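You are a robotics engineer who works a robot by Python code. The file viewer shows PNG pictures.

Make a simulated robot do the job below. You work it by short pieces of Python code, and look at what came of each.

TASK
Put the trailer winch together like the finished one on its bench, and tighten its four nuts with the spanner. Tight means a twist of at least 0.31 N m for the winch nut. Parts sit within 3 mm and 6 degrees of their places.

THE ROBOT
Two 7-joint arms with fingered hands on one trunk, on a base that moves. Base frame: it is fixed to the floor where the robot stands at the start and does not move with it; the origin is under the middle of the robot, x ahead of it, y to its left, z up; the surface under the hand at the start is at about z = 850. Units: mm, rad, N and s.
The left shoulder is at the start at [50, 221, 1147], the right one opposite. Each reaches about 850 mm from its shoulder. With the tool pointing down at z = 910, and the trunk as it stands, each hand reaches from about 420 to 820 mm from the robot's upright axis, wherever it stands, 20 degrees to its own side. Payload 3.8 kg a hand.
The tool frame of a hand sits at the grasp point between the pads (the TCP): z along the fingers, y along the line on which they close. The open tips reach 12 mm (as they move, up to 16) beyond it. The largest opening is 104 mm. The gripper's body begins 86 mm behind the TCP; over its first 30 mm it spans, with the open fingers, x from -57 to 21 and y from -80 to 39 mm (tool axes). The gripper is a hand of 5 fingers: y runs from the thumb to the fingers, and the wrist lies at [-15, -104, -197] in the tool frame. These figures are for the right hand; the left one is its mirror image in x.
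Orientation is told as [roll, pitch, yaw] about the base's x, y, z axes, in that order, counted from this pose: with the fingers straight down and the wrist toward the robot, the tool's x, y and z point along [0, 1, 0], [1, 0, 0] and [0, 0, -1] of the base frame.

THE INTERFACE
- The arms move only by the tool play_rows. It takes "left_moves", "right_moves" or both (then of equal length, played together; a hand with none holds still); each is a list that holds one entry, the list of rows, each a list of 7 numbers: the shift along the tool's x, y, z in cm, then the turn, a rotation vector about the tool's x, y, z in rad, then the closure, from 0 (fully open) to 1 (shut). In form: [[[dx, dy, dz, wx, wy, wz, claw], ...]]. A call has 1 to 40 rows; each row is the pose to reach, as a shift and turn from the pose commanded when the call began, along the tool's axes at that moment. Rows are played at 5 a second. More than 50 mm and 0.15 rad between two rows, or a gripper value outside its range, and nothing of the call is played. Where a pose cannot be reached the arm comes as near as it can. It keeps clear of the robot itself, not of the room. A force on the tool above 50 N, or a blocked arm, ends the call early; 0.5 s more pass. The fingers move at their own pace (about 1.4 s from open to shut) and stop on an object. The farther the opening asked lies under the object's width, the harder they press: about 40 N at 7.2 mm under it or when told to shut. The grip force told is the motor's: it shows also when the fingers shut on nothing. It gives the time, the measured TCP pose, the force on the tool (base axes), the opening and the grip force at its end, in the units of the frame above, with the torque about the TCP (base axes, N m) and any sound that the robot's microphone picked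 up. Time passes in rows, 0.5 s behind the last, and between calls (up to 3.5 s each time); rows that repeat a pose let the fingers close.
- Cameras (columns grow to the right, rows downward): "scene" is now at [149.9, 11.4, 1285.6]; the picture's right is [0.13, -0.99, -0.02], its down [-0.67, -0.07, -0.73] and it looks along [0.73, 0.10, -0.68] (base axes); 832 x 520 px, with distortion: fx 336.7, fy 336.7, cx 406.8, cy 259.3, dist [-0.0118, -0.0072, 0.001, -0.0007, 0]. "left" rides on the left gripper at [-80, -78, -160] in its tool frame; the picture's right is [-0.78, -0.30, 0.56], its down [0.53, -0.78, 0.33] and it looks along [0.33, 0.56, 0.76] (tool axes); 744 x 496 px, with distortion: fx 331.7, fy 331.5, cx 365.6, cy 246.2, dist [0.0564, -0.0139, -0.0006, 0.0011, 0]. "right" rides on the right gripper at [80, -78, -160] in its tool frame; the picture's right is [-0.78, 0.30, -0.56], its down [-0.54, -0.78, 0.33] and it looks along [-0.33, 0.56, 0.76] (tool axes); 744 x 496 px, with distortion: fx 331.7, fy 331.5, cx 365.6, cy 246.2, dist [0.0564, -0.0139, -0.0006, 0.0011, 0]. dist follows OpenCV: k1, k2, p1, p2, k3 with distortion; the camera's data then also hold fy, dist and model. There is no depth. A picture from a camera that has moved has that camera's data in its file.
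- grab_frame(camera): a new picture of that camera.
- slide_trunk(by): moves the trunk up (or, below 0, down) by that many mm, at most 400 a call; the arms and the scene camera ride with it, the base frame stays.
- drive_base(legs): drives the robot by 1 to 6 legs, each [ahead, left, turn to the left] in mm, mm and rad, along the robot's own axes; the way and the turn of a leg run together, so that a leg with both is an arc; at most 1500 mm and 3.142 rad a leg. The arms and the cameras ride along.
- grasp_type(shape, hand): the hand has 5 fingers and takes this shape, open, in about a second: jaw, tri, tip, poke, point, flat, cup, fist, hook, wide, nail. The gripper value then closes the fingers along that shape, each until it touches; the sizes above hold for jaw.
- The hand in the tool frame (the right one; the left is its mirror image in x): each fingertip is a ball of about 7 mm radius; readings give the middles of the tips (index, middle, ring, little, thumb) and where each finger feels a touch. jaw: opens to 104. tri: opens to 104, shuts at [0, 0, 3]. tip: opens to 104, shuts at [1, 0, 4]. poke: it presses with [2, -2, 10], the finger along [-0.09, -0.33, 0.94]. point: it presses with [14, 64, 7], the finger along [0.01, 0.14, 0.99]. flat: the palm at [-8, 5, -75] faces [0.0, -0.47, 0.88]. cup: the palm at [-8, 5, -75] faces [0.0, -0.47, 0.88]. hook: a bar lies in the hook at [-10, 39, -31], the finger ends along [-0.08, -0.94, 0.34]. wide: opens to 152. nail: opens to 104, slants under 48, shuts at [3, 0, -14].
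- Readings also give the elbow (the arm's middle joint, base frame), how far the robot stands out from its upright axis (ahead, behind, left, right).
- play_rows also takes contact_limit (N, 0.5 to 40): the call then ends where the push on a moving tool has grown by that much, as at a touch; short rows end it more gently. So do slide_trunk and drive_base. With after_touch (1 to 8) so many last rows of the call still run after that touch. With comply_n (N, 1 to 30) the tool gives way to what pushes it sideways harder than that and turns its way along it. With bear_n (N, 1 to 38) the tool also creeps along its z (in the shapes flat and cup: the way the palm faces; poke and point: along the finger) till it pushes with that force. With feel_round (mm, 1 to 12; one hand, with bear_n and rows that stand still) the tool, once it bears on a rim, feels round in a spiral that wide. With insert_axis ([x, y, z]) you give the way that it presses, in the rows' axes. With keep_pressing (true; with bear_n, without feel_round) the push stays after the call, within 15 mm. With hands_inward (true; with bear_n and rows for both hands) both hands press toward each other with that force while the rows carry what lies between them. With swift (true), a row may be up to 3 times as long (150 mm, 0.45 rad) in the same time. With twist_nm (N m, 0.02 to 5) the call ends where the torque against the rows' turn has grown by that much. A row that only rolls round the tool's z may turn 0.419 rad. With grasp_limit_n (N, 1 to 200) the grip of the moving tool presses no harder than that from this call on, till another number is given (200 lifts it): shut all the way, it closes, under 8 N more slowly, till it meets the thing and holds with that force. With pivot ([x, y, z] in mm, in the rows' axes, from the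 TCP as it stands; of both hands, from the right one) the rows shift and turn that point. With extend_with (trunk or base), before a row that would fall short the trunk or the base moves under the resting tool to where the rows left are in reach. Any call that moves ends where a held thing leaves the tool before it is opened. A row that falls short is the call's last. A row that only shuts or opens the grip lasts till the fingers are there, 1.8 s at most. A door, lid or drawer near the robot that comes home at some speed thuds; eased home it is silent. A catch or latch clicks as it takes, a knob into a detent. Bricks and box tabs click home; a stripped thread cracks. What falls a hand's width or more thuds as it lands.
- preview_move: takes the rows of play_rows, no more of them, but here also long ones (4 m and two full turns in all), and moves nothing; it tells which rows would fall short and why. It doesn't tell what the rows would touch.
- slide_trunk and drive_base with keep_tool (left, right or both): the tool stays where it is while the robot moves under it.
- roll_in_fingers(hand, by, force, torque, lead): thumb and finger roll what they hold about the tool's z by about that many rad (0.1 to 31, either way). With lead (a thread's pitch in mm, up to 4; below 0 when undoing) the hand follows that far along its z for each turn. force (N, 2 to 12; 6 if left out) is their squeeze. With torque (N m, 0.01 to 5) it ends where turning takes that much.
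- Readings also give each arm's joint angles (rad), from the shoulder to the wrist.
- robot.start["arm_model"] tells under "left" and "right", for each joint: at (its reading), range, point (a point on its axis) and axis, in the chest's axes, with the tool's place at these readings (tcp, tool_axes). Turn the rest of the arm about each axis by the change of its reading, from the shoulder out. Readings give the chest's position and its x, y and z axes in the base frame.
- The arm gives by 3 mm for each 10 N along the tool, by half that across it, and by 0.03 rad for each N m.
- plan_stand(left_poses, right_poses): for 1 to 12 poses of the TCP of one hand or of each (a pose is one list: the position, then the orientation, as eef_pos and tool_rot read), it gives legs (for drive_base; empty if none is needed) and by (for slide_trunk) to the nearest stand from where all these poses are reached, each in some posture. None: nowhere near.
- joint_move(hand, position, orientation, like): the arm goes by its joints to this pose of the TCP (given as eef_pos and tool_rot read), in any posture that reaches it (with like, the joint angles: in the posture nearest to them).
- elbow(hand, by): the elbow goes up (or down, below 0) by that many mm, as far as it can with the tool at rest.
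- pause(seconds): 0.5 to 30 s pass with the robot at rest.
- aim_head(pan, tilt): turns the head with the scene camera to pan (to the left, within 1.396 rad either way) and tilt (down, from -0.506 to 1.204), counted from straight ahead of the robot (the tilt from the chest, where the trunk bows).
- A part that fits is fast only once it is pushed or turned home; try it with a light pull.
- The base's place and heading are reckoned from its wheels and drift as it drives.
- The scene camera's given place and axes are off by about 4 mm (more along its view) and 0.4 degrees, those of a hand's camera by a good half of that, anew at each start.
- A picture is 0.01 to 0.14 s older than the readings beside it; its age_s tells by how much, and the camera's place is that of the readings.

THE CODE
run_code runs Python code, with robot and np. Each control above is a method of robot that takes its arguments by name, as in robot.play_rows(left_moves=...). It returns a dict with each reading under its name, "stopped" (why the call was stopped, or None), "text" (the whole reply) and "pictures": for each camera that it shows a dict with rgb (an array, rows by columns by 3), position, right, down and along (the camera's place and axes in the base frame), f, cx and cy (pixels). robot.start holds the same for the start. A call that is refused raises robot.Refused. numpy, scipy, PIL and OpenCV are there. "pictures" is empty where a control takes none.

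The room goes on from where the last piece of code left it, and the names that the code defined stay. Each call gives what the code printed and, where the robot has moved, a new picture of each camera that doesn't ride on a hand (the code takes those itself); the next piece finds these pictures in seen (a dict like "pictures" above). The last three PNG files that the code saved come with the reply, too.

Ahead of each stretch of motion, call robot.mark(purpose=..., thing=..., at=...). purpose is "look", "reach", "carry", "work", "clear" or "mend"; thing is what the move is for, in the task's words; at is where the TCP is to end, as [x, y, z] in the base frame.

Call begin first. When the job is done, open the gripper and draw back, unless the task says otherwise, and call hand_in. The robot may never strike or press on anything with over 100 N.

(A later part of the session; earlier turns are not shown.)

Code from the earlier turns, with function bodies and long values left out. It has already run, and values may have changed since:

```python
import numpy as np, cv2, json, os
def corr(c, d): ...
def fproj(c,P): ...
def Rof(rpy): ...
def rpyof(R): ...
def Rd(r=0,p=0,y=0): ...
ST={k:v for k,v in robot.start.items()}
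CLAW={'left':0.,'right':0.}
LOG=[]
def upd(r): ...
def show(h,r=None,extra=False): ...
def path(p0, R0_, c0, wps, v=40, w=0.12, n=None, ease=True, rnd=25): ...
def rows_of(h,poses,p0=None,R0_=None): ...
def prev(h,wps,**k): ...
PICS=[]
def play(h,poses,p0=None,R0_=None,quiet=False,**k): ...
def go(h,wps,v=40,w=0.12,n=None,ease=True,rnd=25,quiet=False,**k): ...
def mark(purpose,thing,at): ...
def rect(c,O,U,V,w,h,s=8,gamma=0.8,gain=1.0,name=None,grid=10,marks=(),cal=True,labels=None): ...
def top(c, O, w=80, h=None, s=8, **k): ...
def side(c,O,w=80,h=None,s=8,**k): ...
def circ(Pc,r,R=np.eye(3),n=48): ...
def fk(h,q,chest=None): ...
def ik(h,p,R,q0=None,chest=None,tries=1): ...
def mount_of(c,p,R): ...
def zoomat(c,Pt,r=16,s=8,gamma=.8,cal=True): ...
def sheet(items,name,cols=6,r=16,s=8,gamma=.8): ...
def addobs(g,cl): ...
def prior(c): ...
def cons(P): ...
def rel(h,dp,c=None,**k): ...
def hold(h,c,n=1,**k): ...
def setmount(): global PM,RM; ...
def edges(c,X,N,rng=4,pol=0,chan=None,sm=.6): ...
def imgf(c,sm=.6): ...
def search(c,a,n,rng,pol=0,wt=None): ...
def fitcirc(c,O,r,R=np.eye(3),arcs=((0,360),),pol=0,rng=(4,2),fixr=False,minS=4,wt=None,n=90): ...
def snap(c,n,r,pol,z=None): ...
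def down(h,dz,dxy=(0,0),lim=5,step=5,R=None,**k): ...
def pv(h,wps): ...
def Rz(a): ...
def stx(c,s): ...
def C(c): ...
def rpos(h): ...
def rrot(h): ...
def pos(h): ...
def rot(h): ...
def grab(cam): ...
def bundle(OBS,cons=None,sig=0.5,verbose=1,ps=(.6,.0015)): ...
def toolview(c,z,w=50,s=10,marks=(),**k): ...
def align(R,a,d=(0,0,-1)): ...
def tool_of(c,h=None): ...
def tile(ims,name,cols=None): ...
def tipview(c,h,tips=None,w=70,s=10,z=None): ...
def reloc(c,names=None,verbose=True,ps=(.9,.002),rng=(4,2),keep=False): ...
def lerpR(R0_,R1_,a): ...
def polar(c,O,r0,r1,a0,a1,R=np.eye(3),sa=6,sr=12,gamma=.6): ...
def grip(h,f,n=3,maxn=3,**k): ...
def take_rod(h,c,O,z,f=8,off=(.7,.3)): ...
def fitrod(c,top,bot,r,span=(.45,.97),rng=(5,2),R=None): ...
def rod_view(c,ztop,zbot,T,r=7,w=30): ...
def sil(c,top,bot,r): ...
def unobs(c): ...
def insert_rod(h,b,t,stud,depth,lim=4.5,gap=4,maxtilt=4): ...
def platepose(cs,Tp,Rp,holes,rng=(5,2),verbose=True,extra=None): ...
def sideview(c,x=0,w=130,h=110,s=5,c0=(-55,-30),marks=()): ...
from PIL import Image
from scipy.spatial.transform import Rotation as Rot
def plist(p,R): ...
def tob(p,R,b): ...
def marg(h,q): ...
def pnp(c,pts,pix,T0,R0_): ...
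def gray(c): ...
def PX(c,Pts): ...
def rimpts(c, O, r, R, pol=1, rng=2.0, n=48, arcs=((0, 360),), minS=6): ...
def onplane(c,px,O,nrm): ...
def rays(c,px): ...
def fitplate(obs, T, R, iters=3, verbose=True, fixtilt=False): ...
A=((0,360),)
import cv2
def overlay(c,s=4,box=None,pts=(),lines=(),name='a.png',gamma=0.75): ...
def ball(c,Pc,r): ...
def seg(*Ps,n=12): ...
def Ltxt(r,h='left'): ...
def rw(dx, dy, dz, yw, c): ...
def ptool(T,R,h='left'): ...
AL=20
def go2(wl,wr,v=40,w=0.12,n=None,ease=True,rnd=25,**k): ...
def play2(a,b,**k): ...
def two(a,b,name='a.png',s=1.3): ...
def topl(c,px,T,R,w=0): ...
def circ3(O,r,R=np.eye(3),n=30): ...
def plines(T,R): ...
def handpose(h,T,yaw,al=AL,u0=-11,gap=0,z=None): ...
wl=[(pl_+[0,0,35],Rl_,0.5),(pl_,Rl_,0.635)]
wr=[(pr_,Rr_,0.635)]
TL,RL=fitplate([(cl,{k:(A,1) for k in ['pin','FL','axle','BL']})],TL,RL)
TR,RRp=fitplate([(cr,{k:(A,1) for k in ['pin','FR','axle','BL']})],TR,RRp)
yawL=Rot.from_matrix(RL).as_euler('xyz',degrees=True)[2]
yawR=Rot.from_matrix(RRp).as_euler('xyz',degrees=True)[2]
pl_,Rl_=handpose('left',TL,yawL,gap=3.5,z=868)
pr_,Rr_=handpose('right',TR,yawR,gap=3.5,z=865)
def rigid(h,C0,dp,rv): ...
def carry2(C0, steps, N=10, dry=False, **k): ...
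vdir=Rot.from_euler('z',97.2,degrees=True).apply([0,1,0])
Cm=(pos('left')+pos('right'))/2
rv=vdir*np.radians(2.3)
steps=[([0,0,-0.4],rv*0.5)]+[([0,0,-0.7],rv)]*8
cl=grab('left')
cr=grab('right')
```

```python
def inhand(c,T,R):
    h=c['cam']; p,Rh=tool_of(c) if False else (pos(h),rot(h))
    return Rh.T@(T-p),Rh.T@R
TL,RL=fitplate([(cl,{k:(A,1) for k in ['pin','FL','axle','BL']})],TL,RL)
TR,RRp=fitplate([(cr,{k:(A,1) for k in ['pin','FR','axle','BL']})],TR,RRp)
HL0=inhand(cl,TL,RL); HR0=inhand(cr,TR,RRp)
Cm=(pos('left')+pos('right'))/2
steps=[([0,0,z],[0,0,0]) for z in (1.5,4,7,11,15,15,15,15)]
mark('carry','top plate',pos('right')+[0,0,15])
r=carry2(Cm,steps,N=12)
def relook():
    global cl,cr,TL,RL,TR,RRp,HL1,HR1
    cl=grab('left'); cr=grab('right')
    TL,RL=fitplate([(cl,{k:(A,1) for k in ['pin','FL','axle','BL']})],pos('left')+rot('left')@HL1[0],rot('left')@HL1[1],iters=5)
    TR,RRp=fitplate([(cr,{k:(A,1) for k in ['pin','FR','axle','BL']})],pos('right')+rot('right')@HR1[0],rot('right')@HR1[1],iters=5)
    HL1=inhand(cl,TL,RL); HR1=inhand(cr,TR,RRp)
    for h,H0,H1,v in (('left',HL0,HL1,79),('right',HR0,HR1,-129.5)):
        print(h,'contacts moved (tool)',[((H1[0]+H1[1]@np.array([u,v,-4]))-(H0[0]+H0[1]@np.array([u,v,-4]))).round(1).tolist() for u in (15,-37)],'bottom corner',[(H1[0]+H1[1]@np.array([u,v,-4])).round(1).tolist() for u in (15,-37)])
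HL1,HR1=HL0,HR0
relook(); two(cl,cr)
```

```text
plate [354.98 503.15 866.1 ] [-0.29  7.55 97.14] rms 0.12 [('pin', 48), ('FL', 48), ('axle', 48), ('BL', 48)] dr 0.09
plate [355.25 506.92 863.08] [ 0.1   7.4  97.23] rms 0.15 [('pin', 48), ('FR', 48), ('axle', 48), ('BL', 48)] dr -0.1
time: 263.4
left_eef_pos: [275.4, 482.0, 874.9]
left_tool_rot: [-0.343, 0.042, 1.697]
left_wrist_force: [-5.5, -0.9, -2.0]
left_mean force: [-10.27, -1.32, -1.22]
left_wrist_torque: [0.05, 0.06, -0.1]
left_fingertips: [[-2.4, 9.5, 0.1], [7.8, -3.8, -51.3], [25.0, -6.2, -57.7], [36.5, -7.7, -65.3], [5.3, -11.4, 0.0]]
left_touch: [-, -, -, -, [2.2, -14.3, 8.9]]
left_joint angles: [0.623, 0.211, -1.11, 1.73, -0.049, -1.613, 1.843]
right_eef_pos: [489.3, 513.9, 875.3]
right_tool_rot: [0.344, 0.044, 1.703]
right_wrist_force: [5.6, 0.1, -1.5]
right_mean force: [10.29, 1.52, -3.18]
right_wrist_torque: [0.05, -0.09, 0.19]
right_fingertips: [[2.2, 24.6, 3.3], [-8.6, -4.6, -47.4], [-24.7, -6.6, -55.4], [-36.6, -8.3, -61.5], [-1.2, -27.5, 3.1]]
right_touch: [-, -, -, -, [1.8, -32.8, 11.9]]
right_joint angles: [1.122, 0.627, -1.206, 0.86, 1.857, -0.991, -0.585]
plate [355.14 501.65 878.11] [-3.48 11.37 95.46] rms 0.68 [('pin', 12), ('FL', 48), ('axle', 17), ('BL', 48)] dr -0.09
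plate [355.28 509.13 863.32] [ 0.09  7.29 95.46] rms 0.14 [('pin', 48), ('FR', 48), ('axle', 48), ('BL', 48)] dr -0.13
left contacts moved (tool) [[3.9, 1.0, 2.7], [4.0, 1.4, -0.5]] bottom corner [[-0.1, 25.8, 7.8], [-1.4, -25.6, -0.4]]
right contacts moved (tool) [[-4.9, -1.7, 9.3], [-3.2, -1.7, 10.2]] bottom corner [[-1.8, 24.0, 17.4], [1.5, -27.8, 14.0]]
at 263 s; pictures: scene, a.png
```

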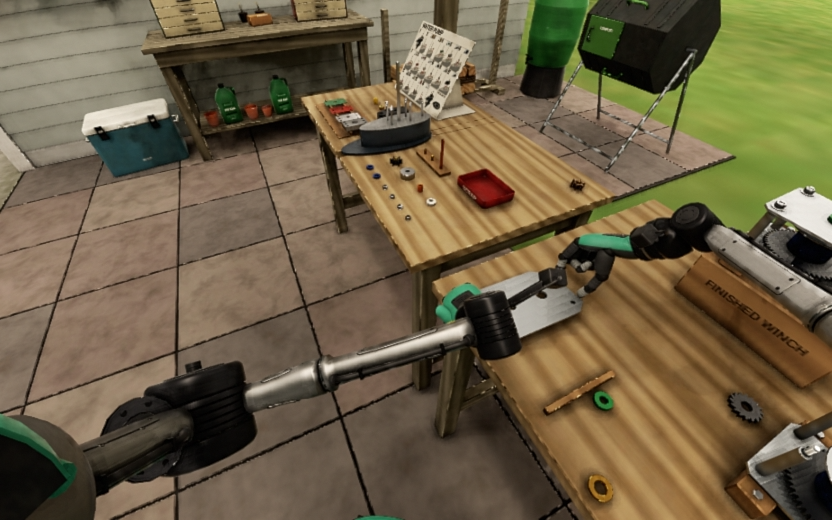

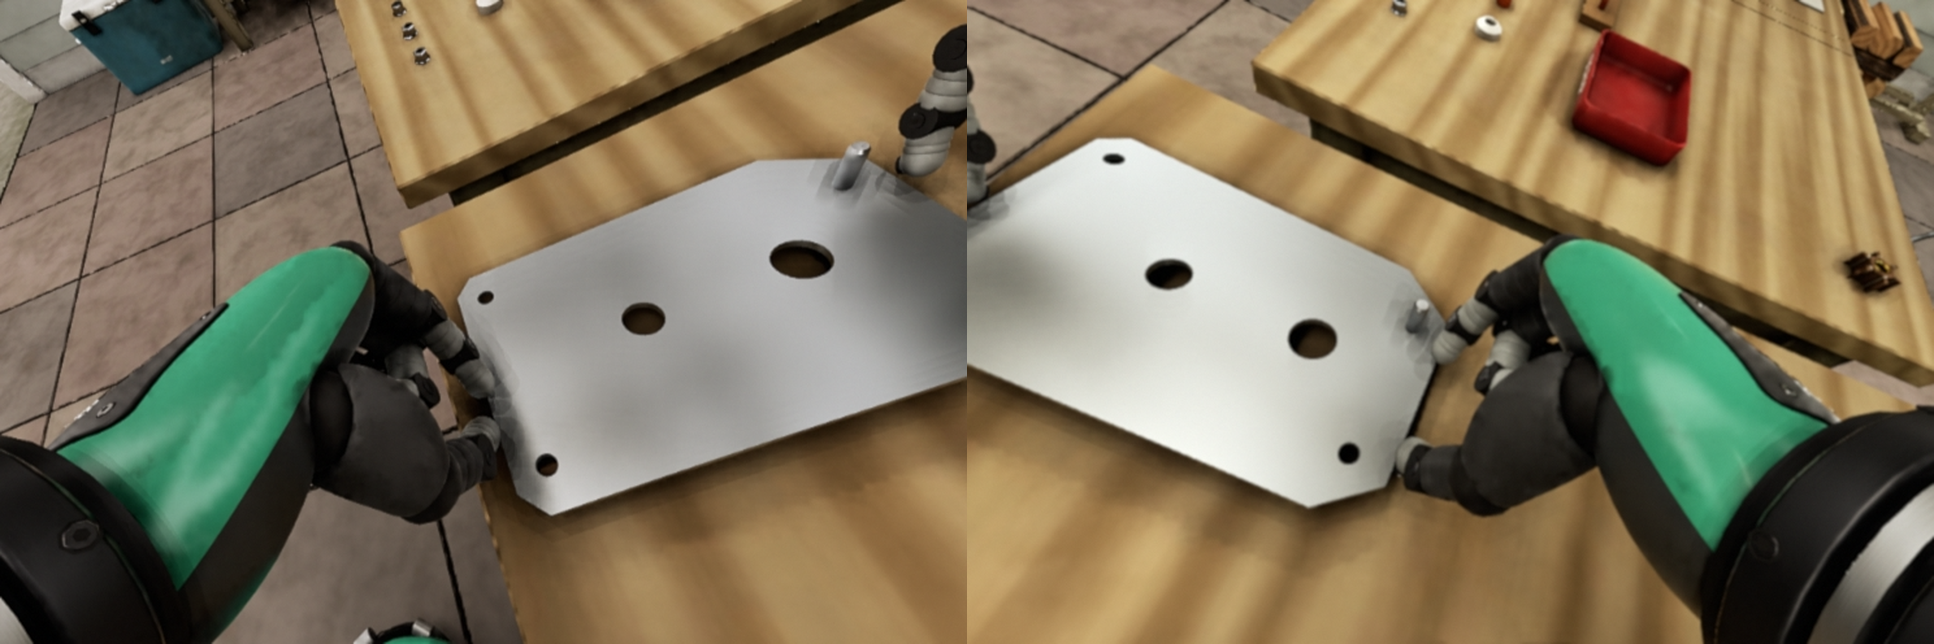

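```python
print(r['text'])
for rr in LOG[-3:]:
    print({k:rr[k] for k in rr if 'gripper' in k})
i1=overlay(cl,7,(300,230,440,410),[],[],None,gamma=0.6)
i2=overlay(cr,7,(300,230,440,410),[],[],None,gamma=0.6)
Image.fromarray(np.hstack([i1,i2])).save('a.png')
```

```text
time: 263.4
left_eef_pos: [275.4, 482.0, 874.9]
left_tool_rot: [-0.343, 0.042, 1.697]
left_wrist_force: [-5.5, -0.9, -2.0]
left_mean force: [-10.27, -1.32, -1.22]
left_wrist_torque: [0.05, 0.06, -0.1]
left_gripper_width: 28.0
left_gripper_force: 0.0
left_shape: tip
left_fingertips: [[-2.4, 9.5, 0.1], [7.8, -3.8, -51.3], [25.0, -6.2, -57.7], [36.5, -7.7, -65.3], [5.3, -11.4, 0.0]]
left_touch: [-, -, -, -, [2.2, -14.3, 8.9]]
left_joint angles: [0.623, 0.211, -1.11, 1.73, -0.049, -1.613, 1.843]
left_elbow: [-117.9, 396.2, 1012.5]
right_eef_pos: [489.3, 513.9, 875.3]
right_tool_rot: [0.344, 0.044, 1.703]
right_wrist_force: [5.6, 0.1, -1.5]
right_mean force: [10.29, 1.52, -3.18]
right_wrist_torque: [0.05, -0.09, 0.19]
right_gripper_width: 38.8
right_gripper_force: 0.0
right_shape: tip
right_fingertips: [[2.2, 24.6, 3.3], [-8.6, -4.6, -47.4], [-24.7, -6.6, -55.4], [-36.6, -8.3, -61.5], [-1.2, -27.5, 3.1]]
right_touch: [-, -, -, -, [1.8, -32.8, 11.9]]
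right_joint angles: [1.122, 0.627, -1.206, 0.86, 1.857, -0.991, -0.585]
right_elbow: [454.2, 136.2, 1139.9]
left joints allow a turn about the tool's z of: [6.283, -0.873]
right joints allow a turn about the tool's z of: [2.094, -0.349]
trunk travel left (down, up): [-324.0, 133.0]
robot x, y, heading: [11.0, 102.0, 1.049]
stands out: [670.0, 370.0, 348.0, 437.0]
chest position: [0.1, 87.0, 1252.3]
chest axes: [[0.4958, 0.8671, -0.048], [-0.8681, 0.4964, 0.0003], [0.0241, 0.0415, 0.9988]]
head pan, tilt: [0.199, 0.75]
{'left_gripper_width': 38.9, 'left_gripper_force': 0.1, 'right_gripper_width': 39.0, 'right_gripper_force': 0.2}
{'left_gripper_width': 36.0, 'left_gripper_force': 0.0, 'right_gripper_width': 39.0, 'right_gripper_force': 0.1}
{'left_gripper_width': 28.0, 'left_gripper_force': 0.0, 'right_gripper_width': 38.8, 'right_gripper_force': 0.0}
at 263 s; pictures: a.png
```

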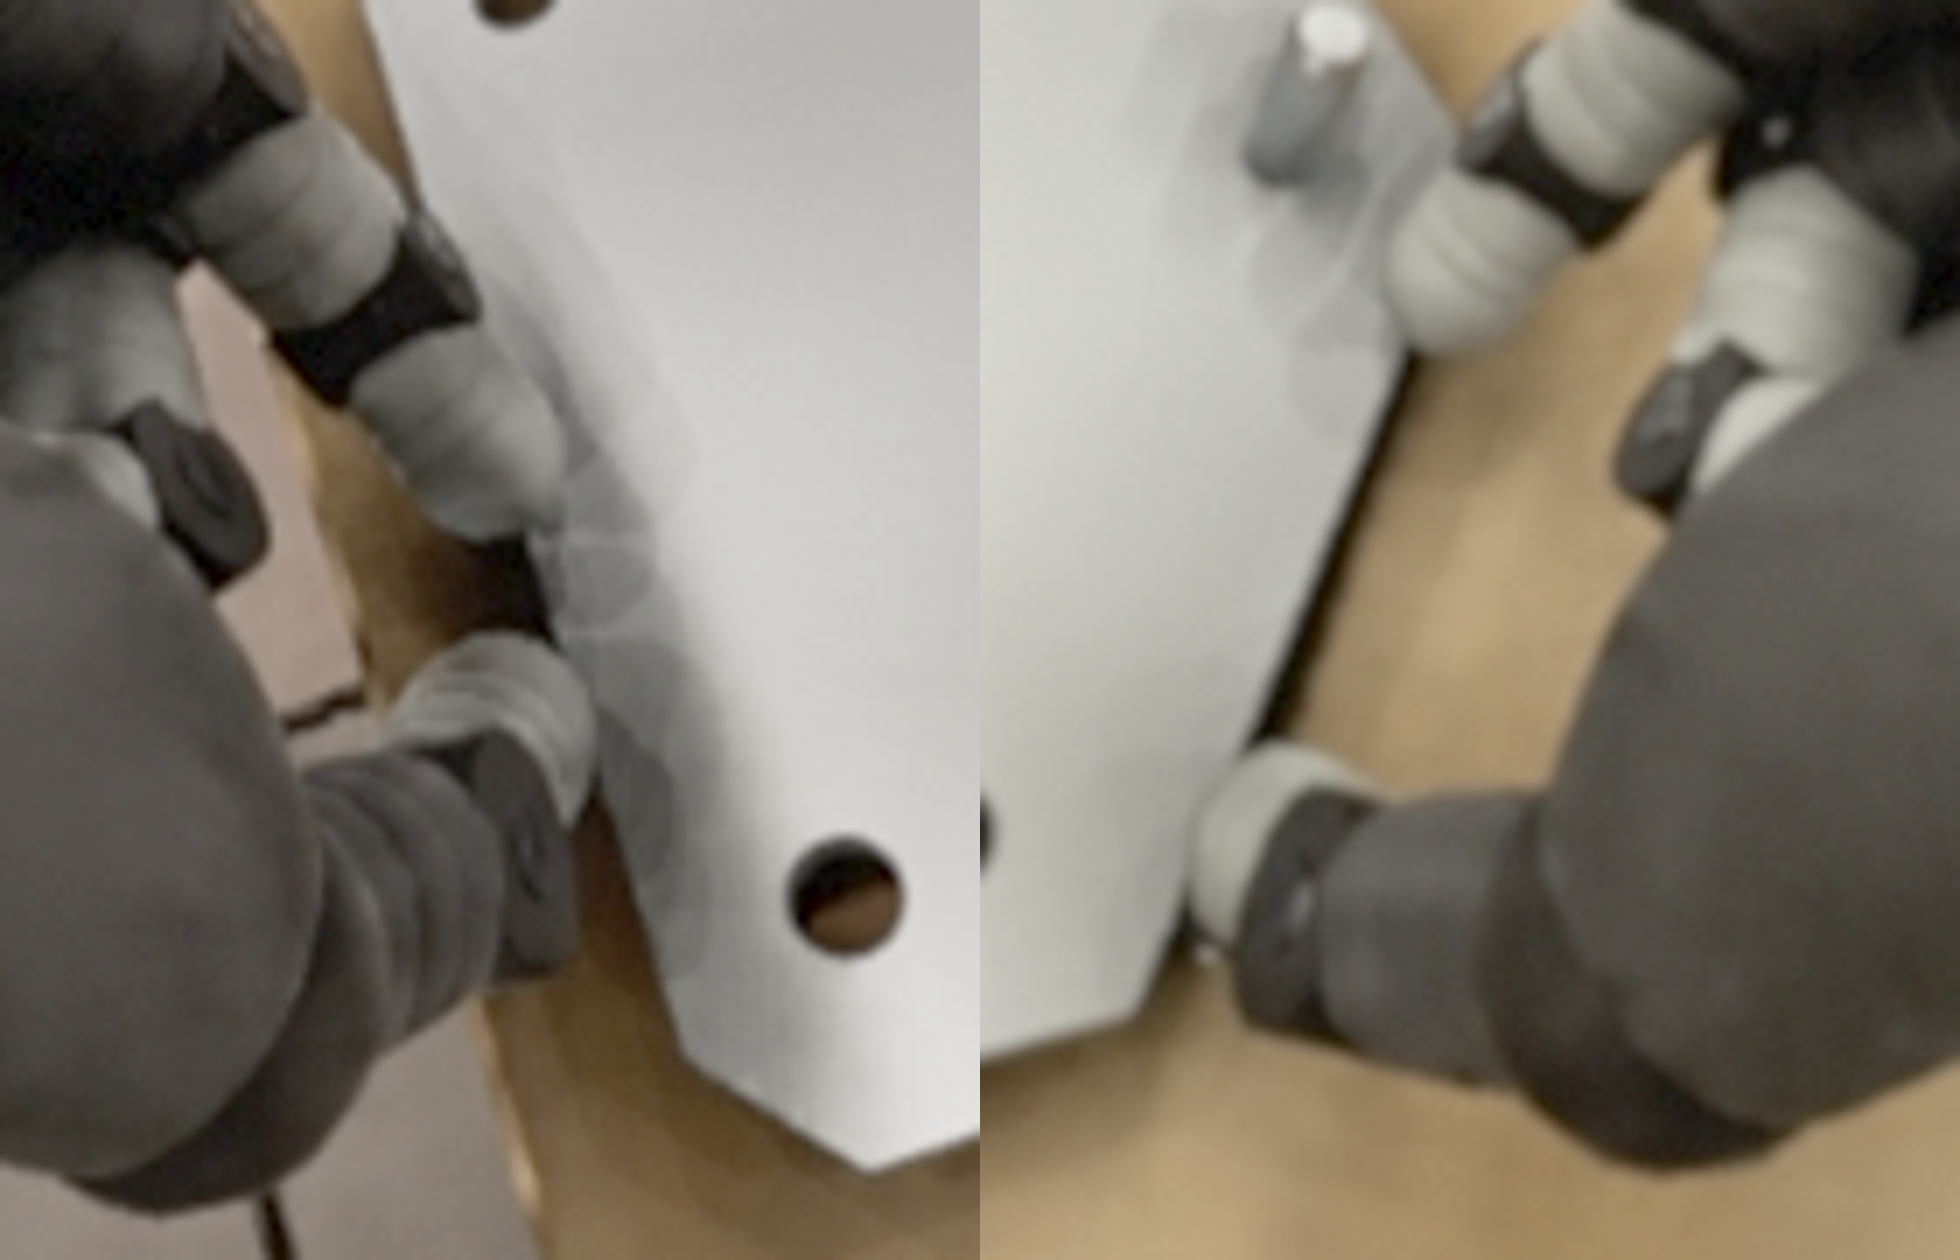

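```python
for c in PICS[-12:]: print(c['id'],c['cam'],np.round(c['position']))
hv=[c for c in PICS if c['cam']=='left'][-3]
def enh(c,box,s=8,g=0.45):
    x0,y0,x1,y1=box; a=c['rgb'][y0:y1,x0:x1].astype(float)
    a=cv2.GaussianBlur(a,(0,0),0.6); a=(255*np.clip(a/200,0,1)**g).astype(np.uint8)
    return np.array(Image.fromarray(a).resize(((x1-x0)*s,(y1-y0)*s),Image.BICUBIC))
Image.fromarray(np.hstack([enh(hv,(370,290,490,420)),enh(cl,(340,290,460,420))])).save('a.png')
s1=[c for c in PICS if c['cam']=='scene'][-2]; s2=[c for c in PICS if c['cam']=='scene'][-1]
Image.fromarray(np.hstack([enh(s1,(455,280,625,430),6,0.6),enh(dict(rgb=seen['scene']['rgb']),(455,280,615,430),6,0.6)])).save('b.png')
```

```text
101 left [ 338.  412. 1130.]
102 right [ 534. -262. 1254.]
103 left [ 337.  414. 1130.]
104 right [ 500.  435. 1253.]
105 scene [  45.  198. 1387.]
106 left [ 292.  407. 1063.]
107 right [ 488.  439. 1065.]
108 scene [  45.  198. 1387.]
109 left [ 303.  414. 1044.]
110 right [ 478.  441. 1044.]
111 left [ 306.  415. 1057.]
112 right [ 477.  442. 1057.]
at 263 s; pictures: a.png, b.png
```

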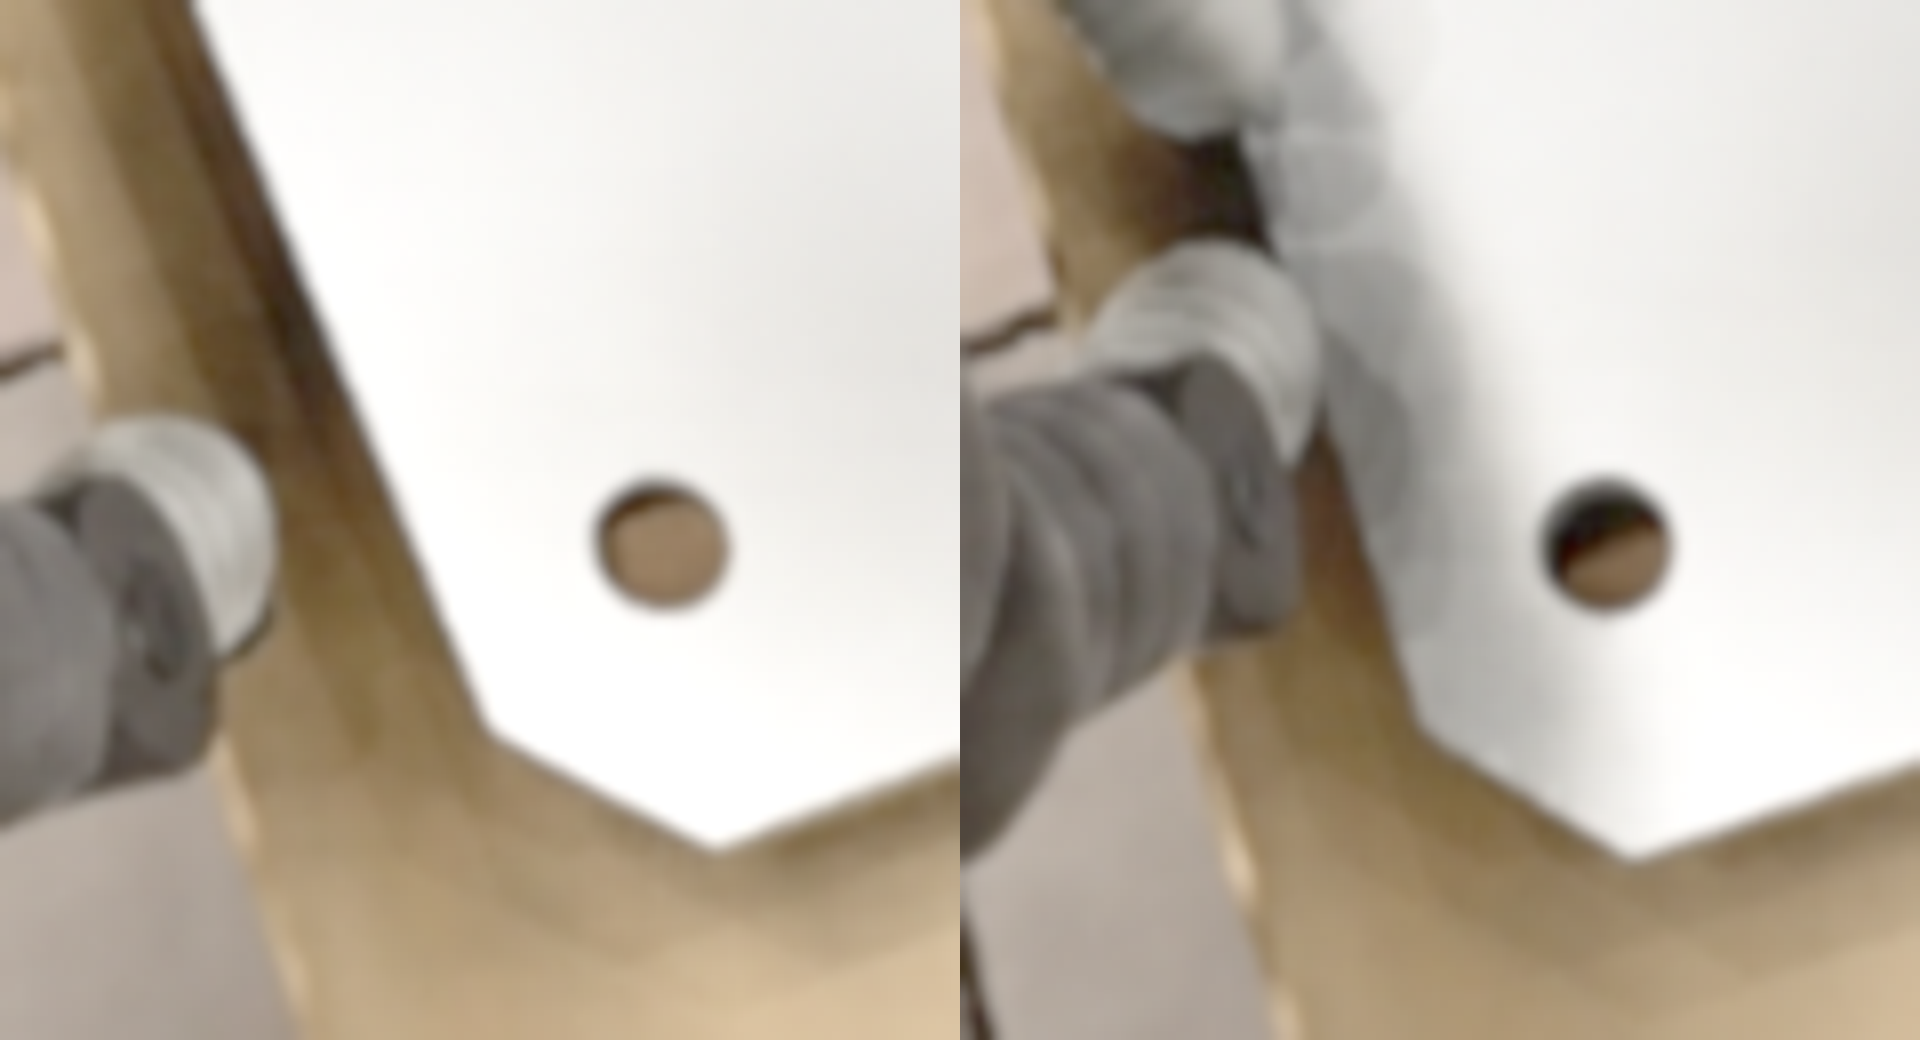

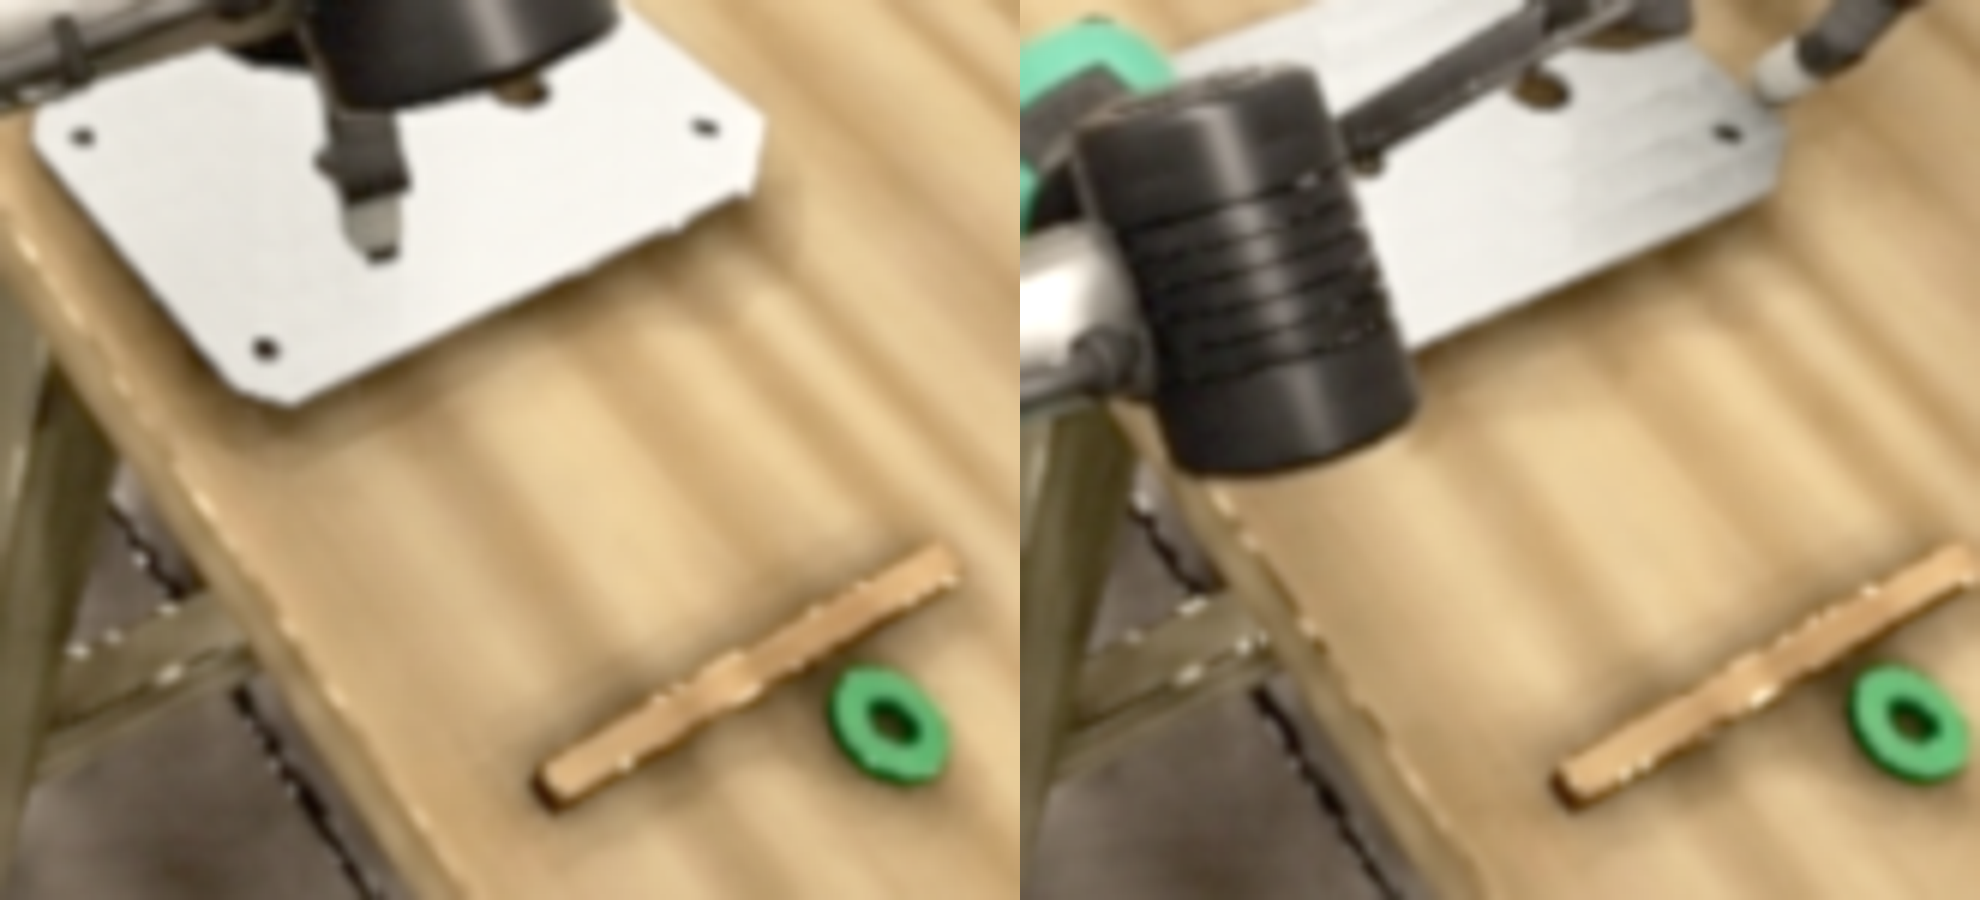

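```python
T0=TR+np.array([-0.3,-3.8,3.0])
TL,RL=fitplate([(cl,{k:(A,1) for k in ['pin','FL','axle','BL']})],T0,RRp,iters=6)
yawL=Rot.from_matrix(RL).as_euler('xyz',degrees=True)[2]; yawR=Rot.from_matrix(RRp).as_euler('xyz',degrees=True)[2]
def pitched(R,yaw,deg): return Rot.from_rotvec(Rot.from_euler('z',yaw,degrees=True).apply([0,1,0])*np.radians(deg)).as_matrix()@R
pl_,Rl_=handpose('left',TL,yawL,u0=-14,gap=3,z=863.0); pr_,Rr_=handpose('right',TR,yawR,u0=-14,gap=3,z=862.9)
Rl_=pitched(Rl_,yawL,2.0); Rr_=pitched(Rr_,yawR,2.2)
vdir=Rot.from_euler('z',yawR,degrees=True).apply([0,1,0]); udir=Rot.from_euler('z',yawR,degrees=True).apply([1,0,0])
print(pl_,pos('left'),pr_,pos('right'))
cl_=0.58
a=[(pos('left')+vdir*5,rot('left'),cl_),(pl_+vdir*1+[0,0,11],Rl_,cl_),(pl_+[0,0,6],Rl_,cl_),(pl_+[0,0,2],Rl_,cl_),(pl_+[0,0,0.5],Rl_,cl_),(pl_+[0,0,0.5],Rl_,cl_)]
b=[(pos('right')-vdir*5,rot('right'),cl_),(pr_-vdir*1+[0,0,11],Rr_,cl_),(pr_+[0,0,6],Rr_,cl_),(pr_+[0,0,2],Rr_,cl_),(pr_+[0,0,0.5],Rr_,cl_),(pr_+[0,0,0.5],Rr_,cl_)]
mark('mend','top plate',pr_)
r=play2(a,b,grasp_limit_n=1)
print(r['left_fingertips'],r['right_fingertips'])
cl=grab('left'); cr=grab('right'); two(cl,cr)
TL,RL=fitplate([(cl,{k:(A,1) for k in ['pin','FL','axle','BL']})],TL,RL)
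TR,RRp=fitplate([(cr,{k:(A,1) for k in ['pin','FR','axle','BL']})],TR,RRp)
for h,T,R in (('left',TL,RL),('right',TR,RRp)):
    tp=pos(h)+np.array(ST[h+'_fingertips'])[[0,4]]@rot(h).T
    print(h,'tips in plate frame',((tp-T)@R).round(1).tolist(),'z',tp[:,2].round(1))
```

```text
plate [354.75 503.3  866.56] [-0.23  7.62 95.25] rms 0.11 [('pin', 48), ('FL', 48), ('axle', 48), ('BL', 48)] dr 0.08
[266.9  481.17 863.  ] [276.14 481.48 874.9 ] [495.98 508.51 862.9 ] [490.05 513.27 875.3 ]
left t 265.3 pos [267.5, 482.4, 865.2] rot [-20.5   2.2  94.9] F [-0.2, -0.7, 0.0] T [0.01, 0.0, -0.01] w 41.3 g 0.0 stopped None
   | right_touch: [-, -, -, -, [0.2, -33.8, 12.1]]
   | left joints allow a turn about the tool's z of: [6.283, -1.047]
   | right joints allow a turn about the tool's z of: [2.094, -0.349]
right t 265.3 pos [490.6, 511.4, 872.5] rot [20.7  2.6 95.5] F [-0.4, 0.3, 10.1] T [-0.34, 0.06, -0.06] w 43.9 g 0.1 stopped None
   | right_touch: [-, -, -, -, [0.2, -33.8, 12.1]]
   | left joints allow a turn about the tool's z of: [6.283, -1.047]
   | right joints allow a turn about the tool's z of: [2.094, -0.349]
[[-0.9, 28.4, 4.4], [7.9, -4.3, -47.8], [25.2, -7.1, -55.6], [36.0, -8.1, -62.4], [2.2, -27.1, 3.5]] [[0.5, 28.8, 3.2], [-8.6, -4.6, -47.4], [-24.7, -6.6, -55.4], [-36.6, -8.3, -61.5], [-0.6, -31.0, 2.9]]
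plate [354.56 503.69 875.6 ] [ 5.9   5.54 96.22] rms 0.1 [('pin', 48), ('FL', 48), ('axle', 48), ('BL', 48)] dr 0.1
plate [355.32 508.87 871.82] [ 6.18  5.85 96.36] rms 0.09 [('pin', 48), ('FR', 48), ('axle', 48), ('BL', 48)] dr -0.06
left tips in plate frame [[17.3, 83.3, -22.4], [-38.0, 87.4, -26.3]] z [860.3 862.2]
right tips in plate frame [[15.8, -133.7, 12.6], [-43.9, -134.3, 9.1]] z [868.4 871. ]
at 265 s; pictures: scene, a.png
```

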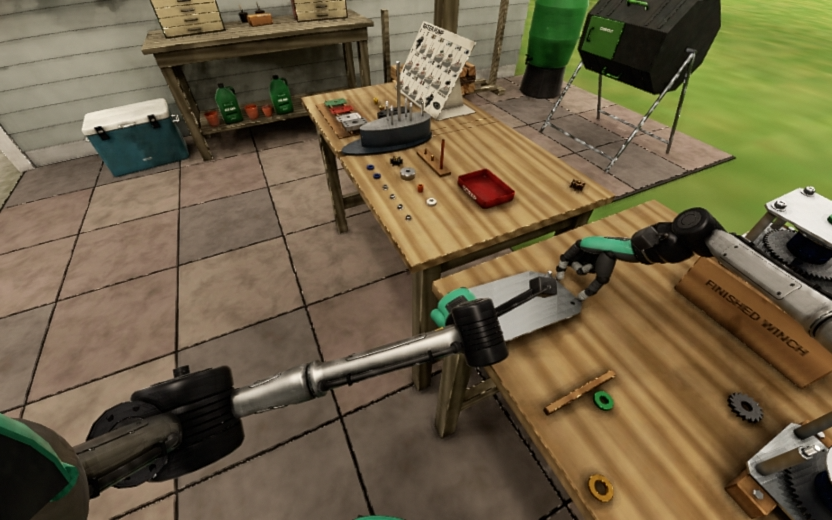

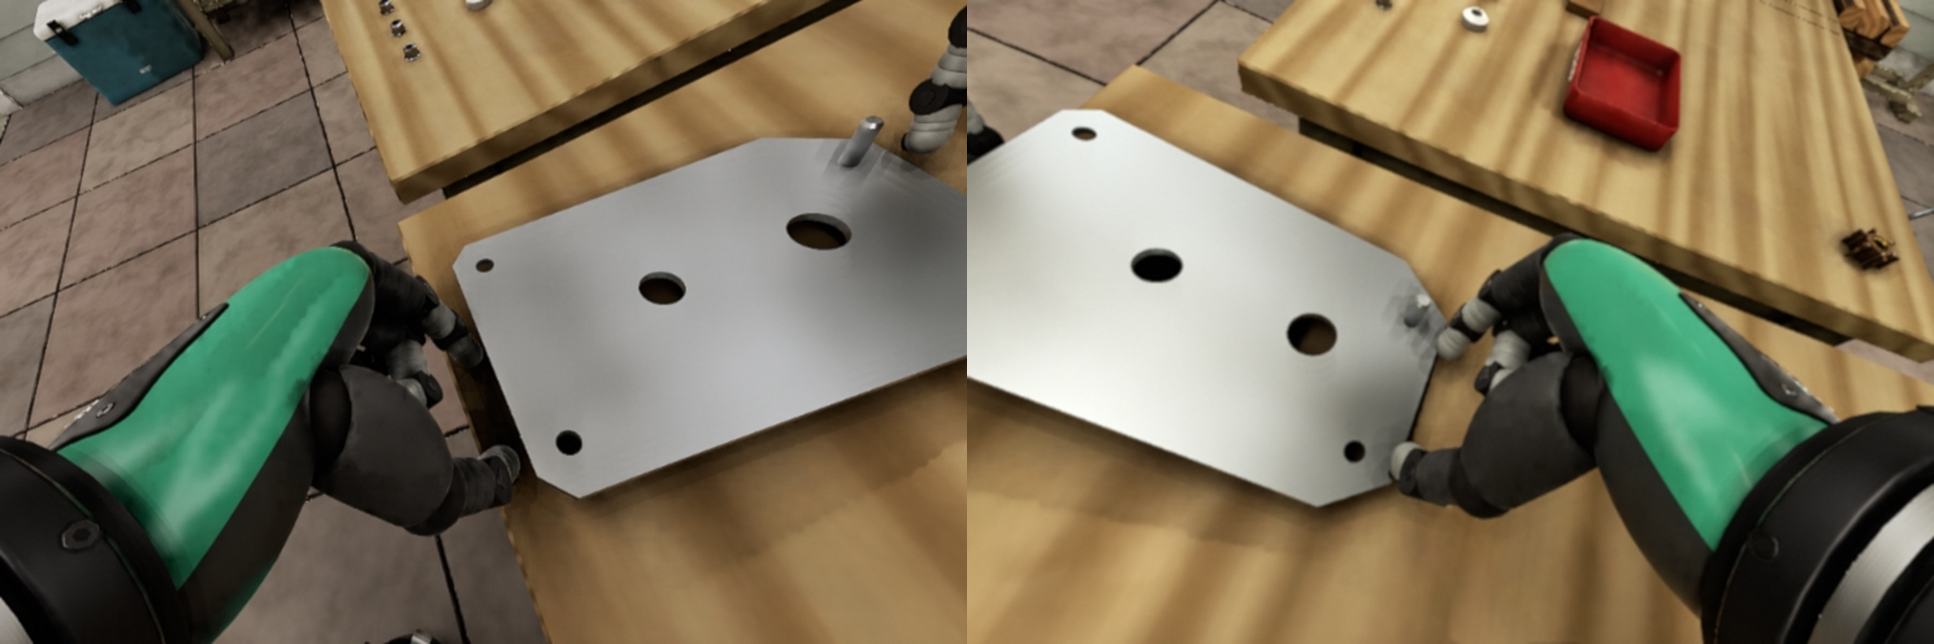

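```python
cl_=0.58
a=[(pos('left')+vdir*d,rot('left'),cl_) for d in (1.5,2.5,2.5,2.5,2.5,2.5,2.5)]
b=[(pos('right')-vdir*d+[0,0,z],rot('right'),cl_) for d,z in ((0,3),(0,6),(0.5,9),(1,12),(3,13.5),(6,13),(7,11))]
mark('mend','top plate',b[-1][0])
r=play2(a,b)
cl=grab('left'); cr=grab('right'); two(cl,cr)
R0g=Rot.from_euler('xyz',[0,7.5,96],degrees=True).as_matrix()
TL,RL=fitplate([(cl,{k:(A,1) for k in ['pin','FL','axle','BL']})],np.array([354.7,503.4,866.2]),R0g,iters=6)
TR,RRp=fitplate([(cr,{k:(A,1) for k in ['pin','FR','axle','BL']})],np.array([355.3,508.9,863.5]),R0g,iters=6)
def tipsin():
    for h,T,R in (('left',TL,RL),('right',TR,RRp)):
        tp=pos(h)+np.array(ST[h+'_fingertips'])[[0,4]]@rot(h).T
        print(h,'tips in plate frame',((tp-T)@R).round(1).tolist(),'z',tp[:,2].round(1))
tipsin()
```

```text
left t 267.1 pos [266.3, 481.4, 865.8] rot [-20.4   2.1  95.1] F [0.2, -0.2, 0.6] T [0.0, 0.01, -0.01] w 43.1 g 0.1 stopped None
   | left joints allow a turn about the tool's z of: [6.283, -1.047]
   | right joints allow a turn about the tool's z of: [2.094, -0.175]
right t 267.1 pos [498.8, 509.6, 875.9] rot [20.5  2.2 95.6] F [-0.7, 0.1, -0.4] T [-0.02, 0.0, -0.01] w 43.9 g 0.1 stopped None
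   | left joints allow a turn about the tool's z of: [6.283, -1.047]
   | right joints allow a turn about the tool's z of: [2.094, -0.175]
plate [355.73 504.72 866.05] [-0.28  7.62 96.19] rms 0.1 [('pin', 48), ('FL', 48), ('axle', 48), ('BL', 48)] dr 0.1
plate [356.22 509.78 863.81] [ 0.08  7.34 96.32] rms 0.11 [('pin', 48), ('FR', 48), ('axle', 48), ('BL', 48)] dr -0.13
left tips in plate frame [[14.6, 87.8, -2.8], [-43.3, 90.7, -7.7]] z [860.9 863.7]
right tips in plate frame [[11.0, -141.1, 9.9], [-47.4, -141.1, 5.2]] z [872.  874.8]
at 267 s; pictures: scene, a.png
```

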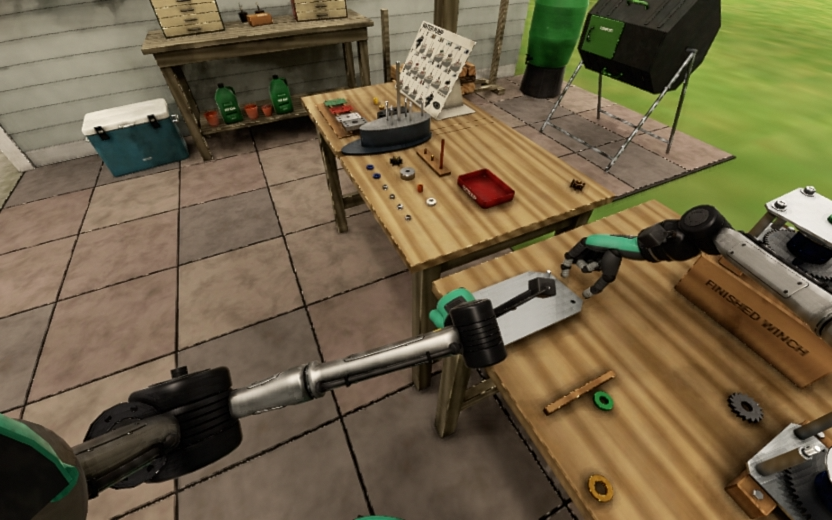

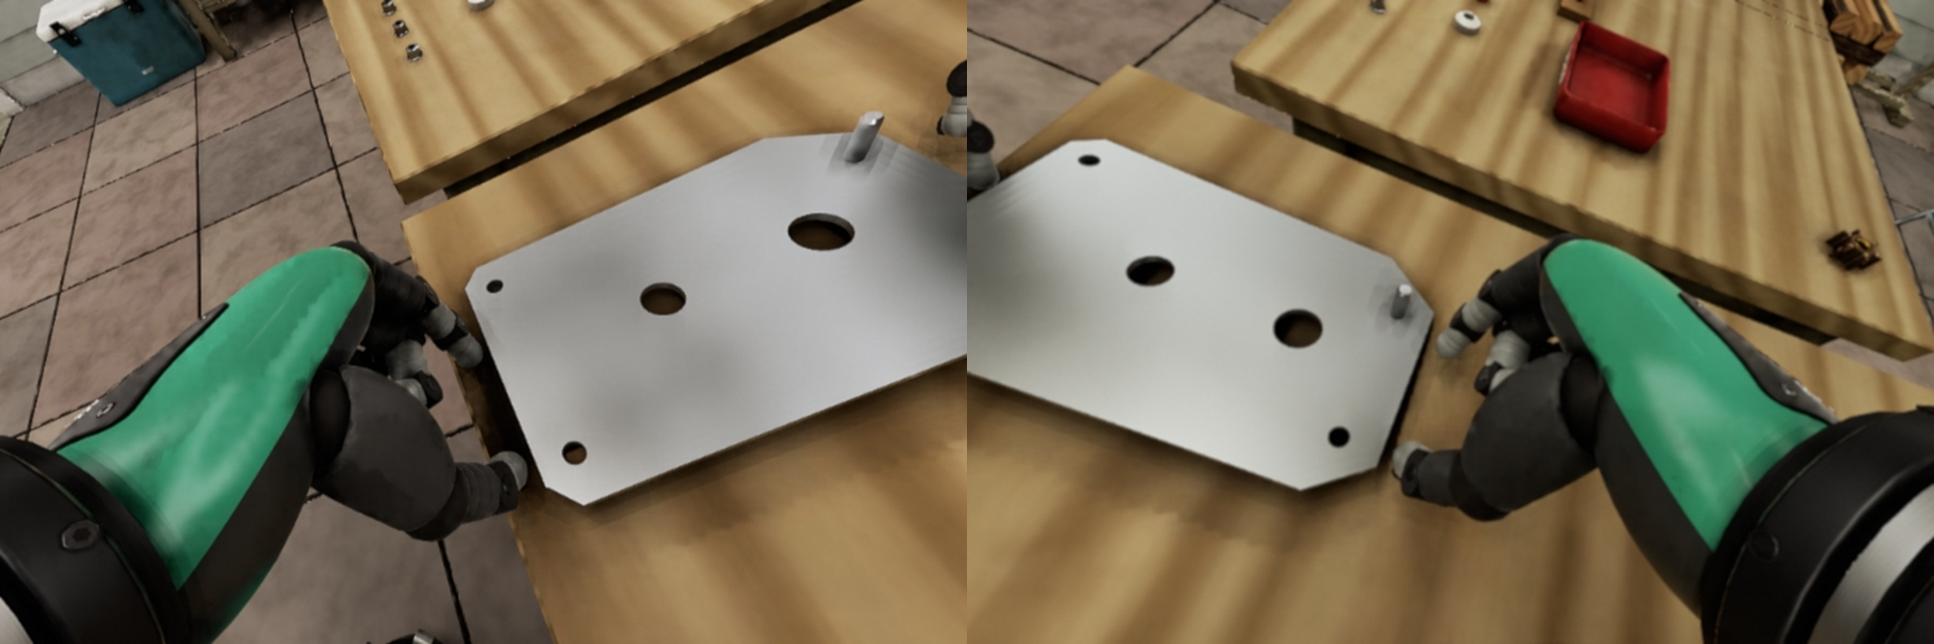

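```python
yawR=96.3; vdir=Rot.from_euler('z',yawR,degrees=True).apply([0,1,0]); udir=Rot.from_euler('z',yawR,degrees=True).apply([1,0,0])
RlN=Rot.from_euler('z',2.0,degrees=True).as_matrix()@rot('left'); RrN=Rot.from_euler('z',0.7,degrees=True).as_matrix()@rot('right')
pl_=pos('left')+udir*1+[0,0,-2.9]; pr_=pos('right')+udir*4.5+[0,0,-14.0]
a=[(pos('left')+(pl_-pos('left'))*t,RlN,cl_) for t in (0.3,0.6,0.9,1,1)]
b=[(pos('right')+(pr_-pos('right'))*t,RrN,cl_) for t in (0.3,0.65,0.9,1,1)]
mark('mend','top plate',pr_+vdir*6)
r=play2(a,b)
Cm=(pos('left')+pos('right'))/2
r=carry2(Cm,[([0,0,0],[0,0,0])]*9,N=20)
print(r['left_gripper_width'],r['right_gripper_width'])
cl=grab('left'); cr=grab('right'); two(cl,cr)
TL,RL=fitplate([(cl,{k:(A,1) for k in ['pin','FL','axle','BL']})],TL,RL,iters=5)
TR,RRp=fitplate([(cr,{k:(A,1) for k in ['pin','FR','axle','BL']})],TR,RRp,iters=5)
tipsin()
```

```text
left t 268.5 pos [265.4, 482.0, 863.1] rot [-20.3   1.9  97.2] F [-0.8, -0.4, 2.3] T [0.11, 0.0, 0.01] w 43.5 g 0.0 stopped None
   | left_touch: [[5.7, 29.8, 10.3], -, -, -, -]
   | right_touch: [[-5.3, 30.0, 10.9], -, -, -, -]
   | left joints allow a turn about the tool's z of: [6.283, -1.047]
   | right joints allow a turn about the tool's z of: [1.92, -0.175]
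right t 268.5 pos [496.3, 513.2, 862.8] rot [20.6  1.9 96.1] F [1.0, 0.1, 2.5] T [0.07, -0.01, -0.04] w 43.8 g 0.0 stopped None
   | left_touch: [[5.7, 29.8, 10.3], -, -, -, -]
   | right_touch: [[-5.3, 30.0, 10.9], -, -, -, -]
   | left joints allow a turn about the tool's z of: [6.283, -1.047]
   | right joints allow a turn about the tool's z of: [1.92, -0.175]
time: 270.8
left_eef_pos: [275.2, 485.8, 863.0]
left_tool_rot: [-0.341, 0.026, 1.706]
left_wrist_force: [-26.2, -5.0, 5.1]
left_mean force: [-16.55, -2.7, 4.03]
left_wrist_torque: [0.26, 0.15, 0.14]
left_fingertips: [[-0.5, 27.5, 4.2], [7.9, -4.3, -47.8], [25.2, -7.1, -55.6], [36.0, -8.1, -62.4], [1.7, -30.5, 3.8]]
left_touch: [[-0.8, 27.6, 7.5], -, -, -, [-3.3, -33.1, 0.6]]
left_joint angles: [0.607, 0.202, -1.114, 1.693, -0.082, -1.587, 1.85]
right_eef_pos: [490.8, 511.4, 863.9]
right_tool_rot: [0.343, 0.032, 1.659]
right_wrist_force: [22.8, 4.4, 0.6]
right_mean force: [14.27, 2.35, 1.41]
right_wrist_torque: [0.17, -0.07, -0.14]
right_fingertips: [[-1.4, 29.9, 3.8], [-8.6, -4.6, -47.4], [-24.7, -6.6, -55.4], [-36.6, -8.3, -61.5], [-2.1, -30.5, 2.4]]
right_touch: [[1.0, 30.3, 7.2], -, -, -, [4.2, -32.3, 1.9]]
right_joint angles: [1.08, 0.637, -1.176, 0.876, 1.836, -0.946, -0.565]
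40.5 42.7
plate [356.39 503.82 866.36] [-0.19  7.58 95.83] rms 0.09 [('pin', 48), ('FL', 48), ('axle', 48), ('BL', 48)] dr 0.1
plate [356.7  509.87 863.09] [ 0.16  7.34 95.93] rms 0.1 [('pin', 48), ('FR', 48), ('axle', 48), ('BL', 48)] dr -0.1
left tips in plate frame [[18.1, 81.0, -5.3], [-39.6, 81.3, -11.8]] z [858.5 859.6]
right tips in plate frame [[17.1, -134.7, -1.7], [-43.1, -134.9, -6.4]] z [858.9 861.9]
at 271 s; pictures: scene, a.png
```

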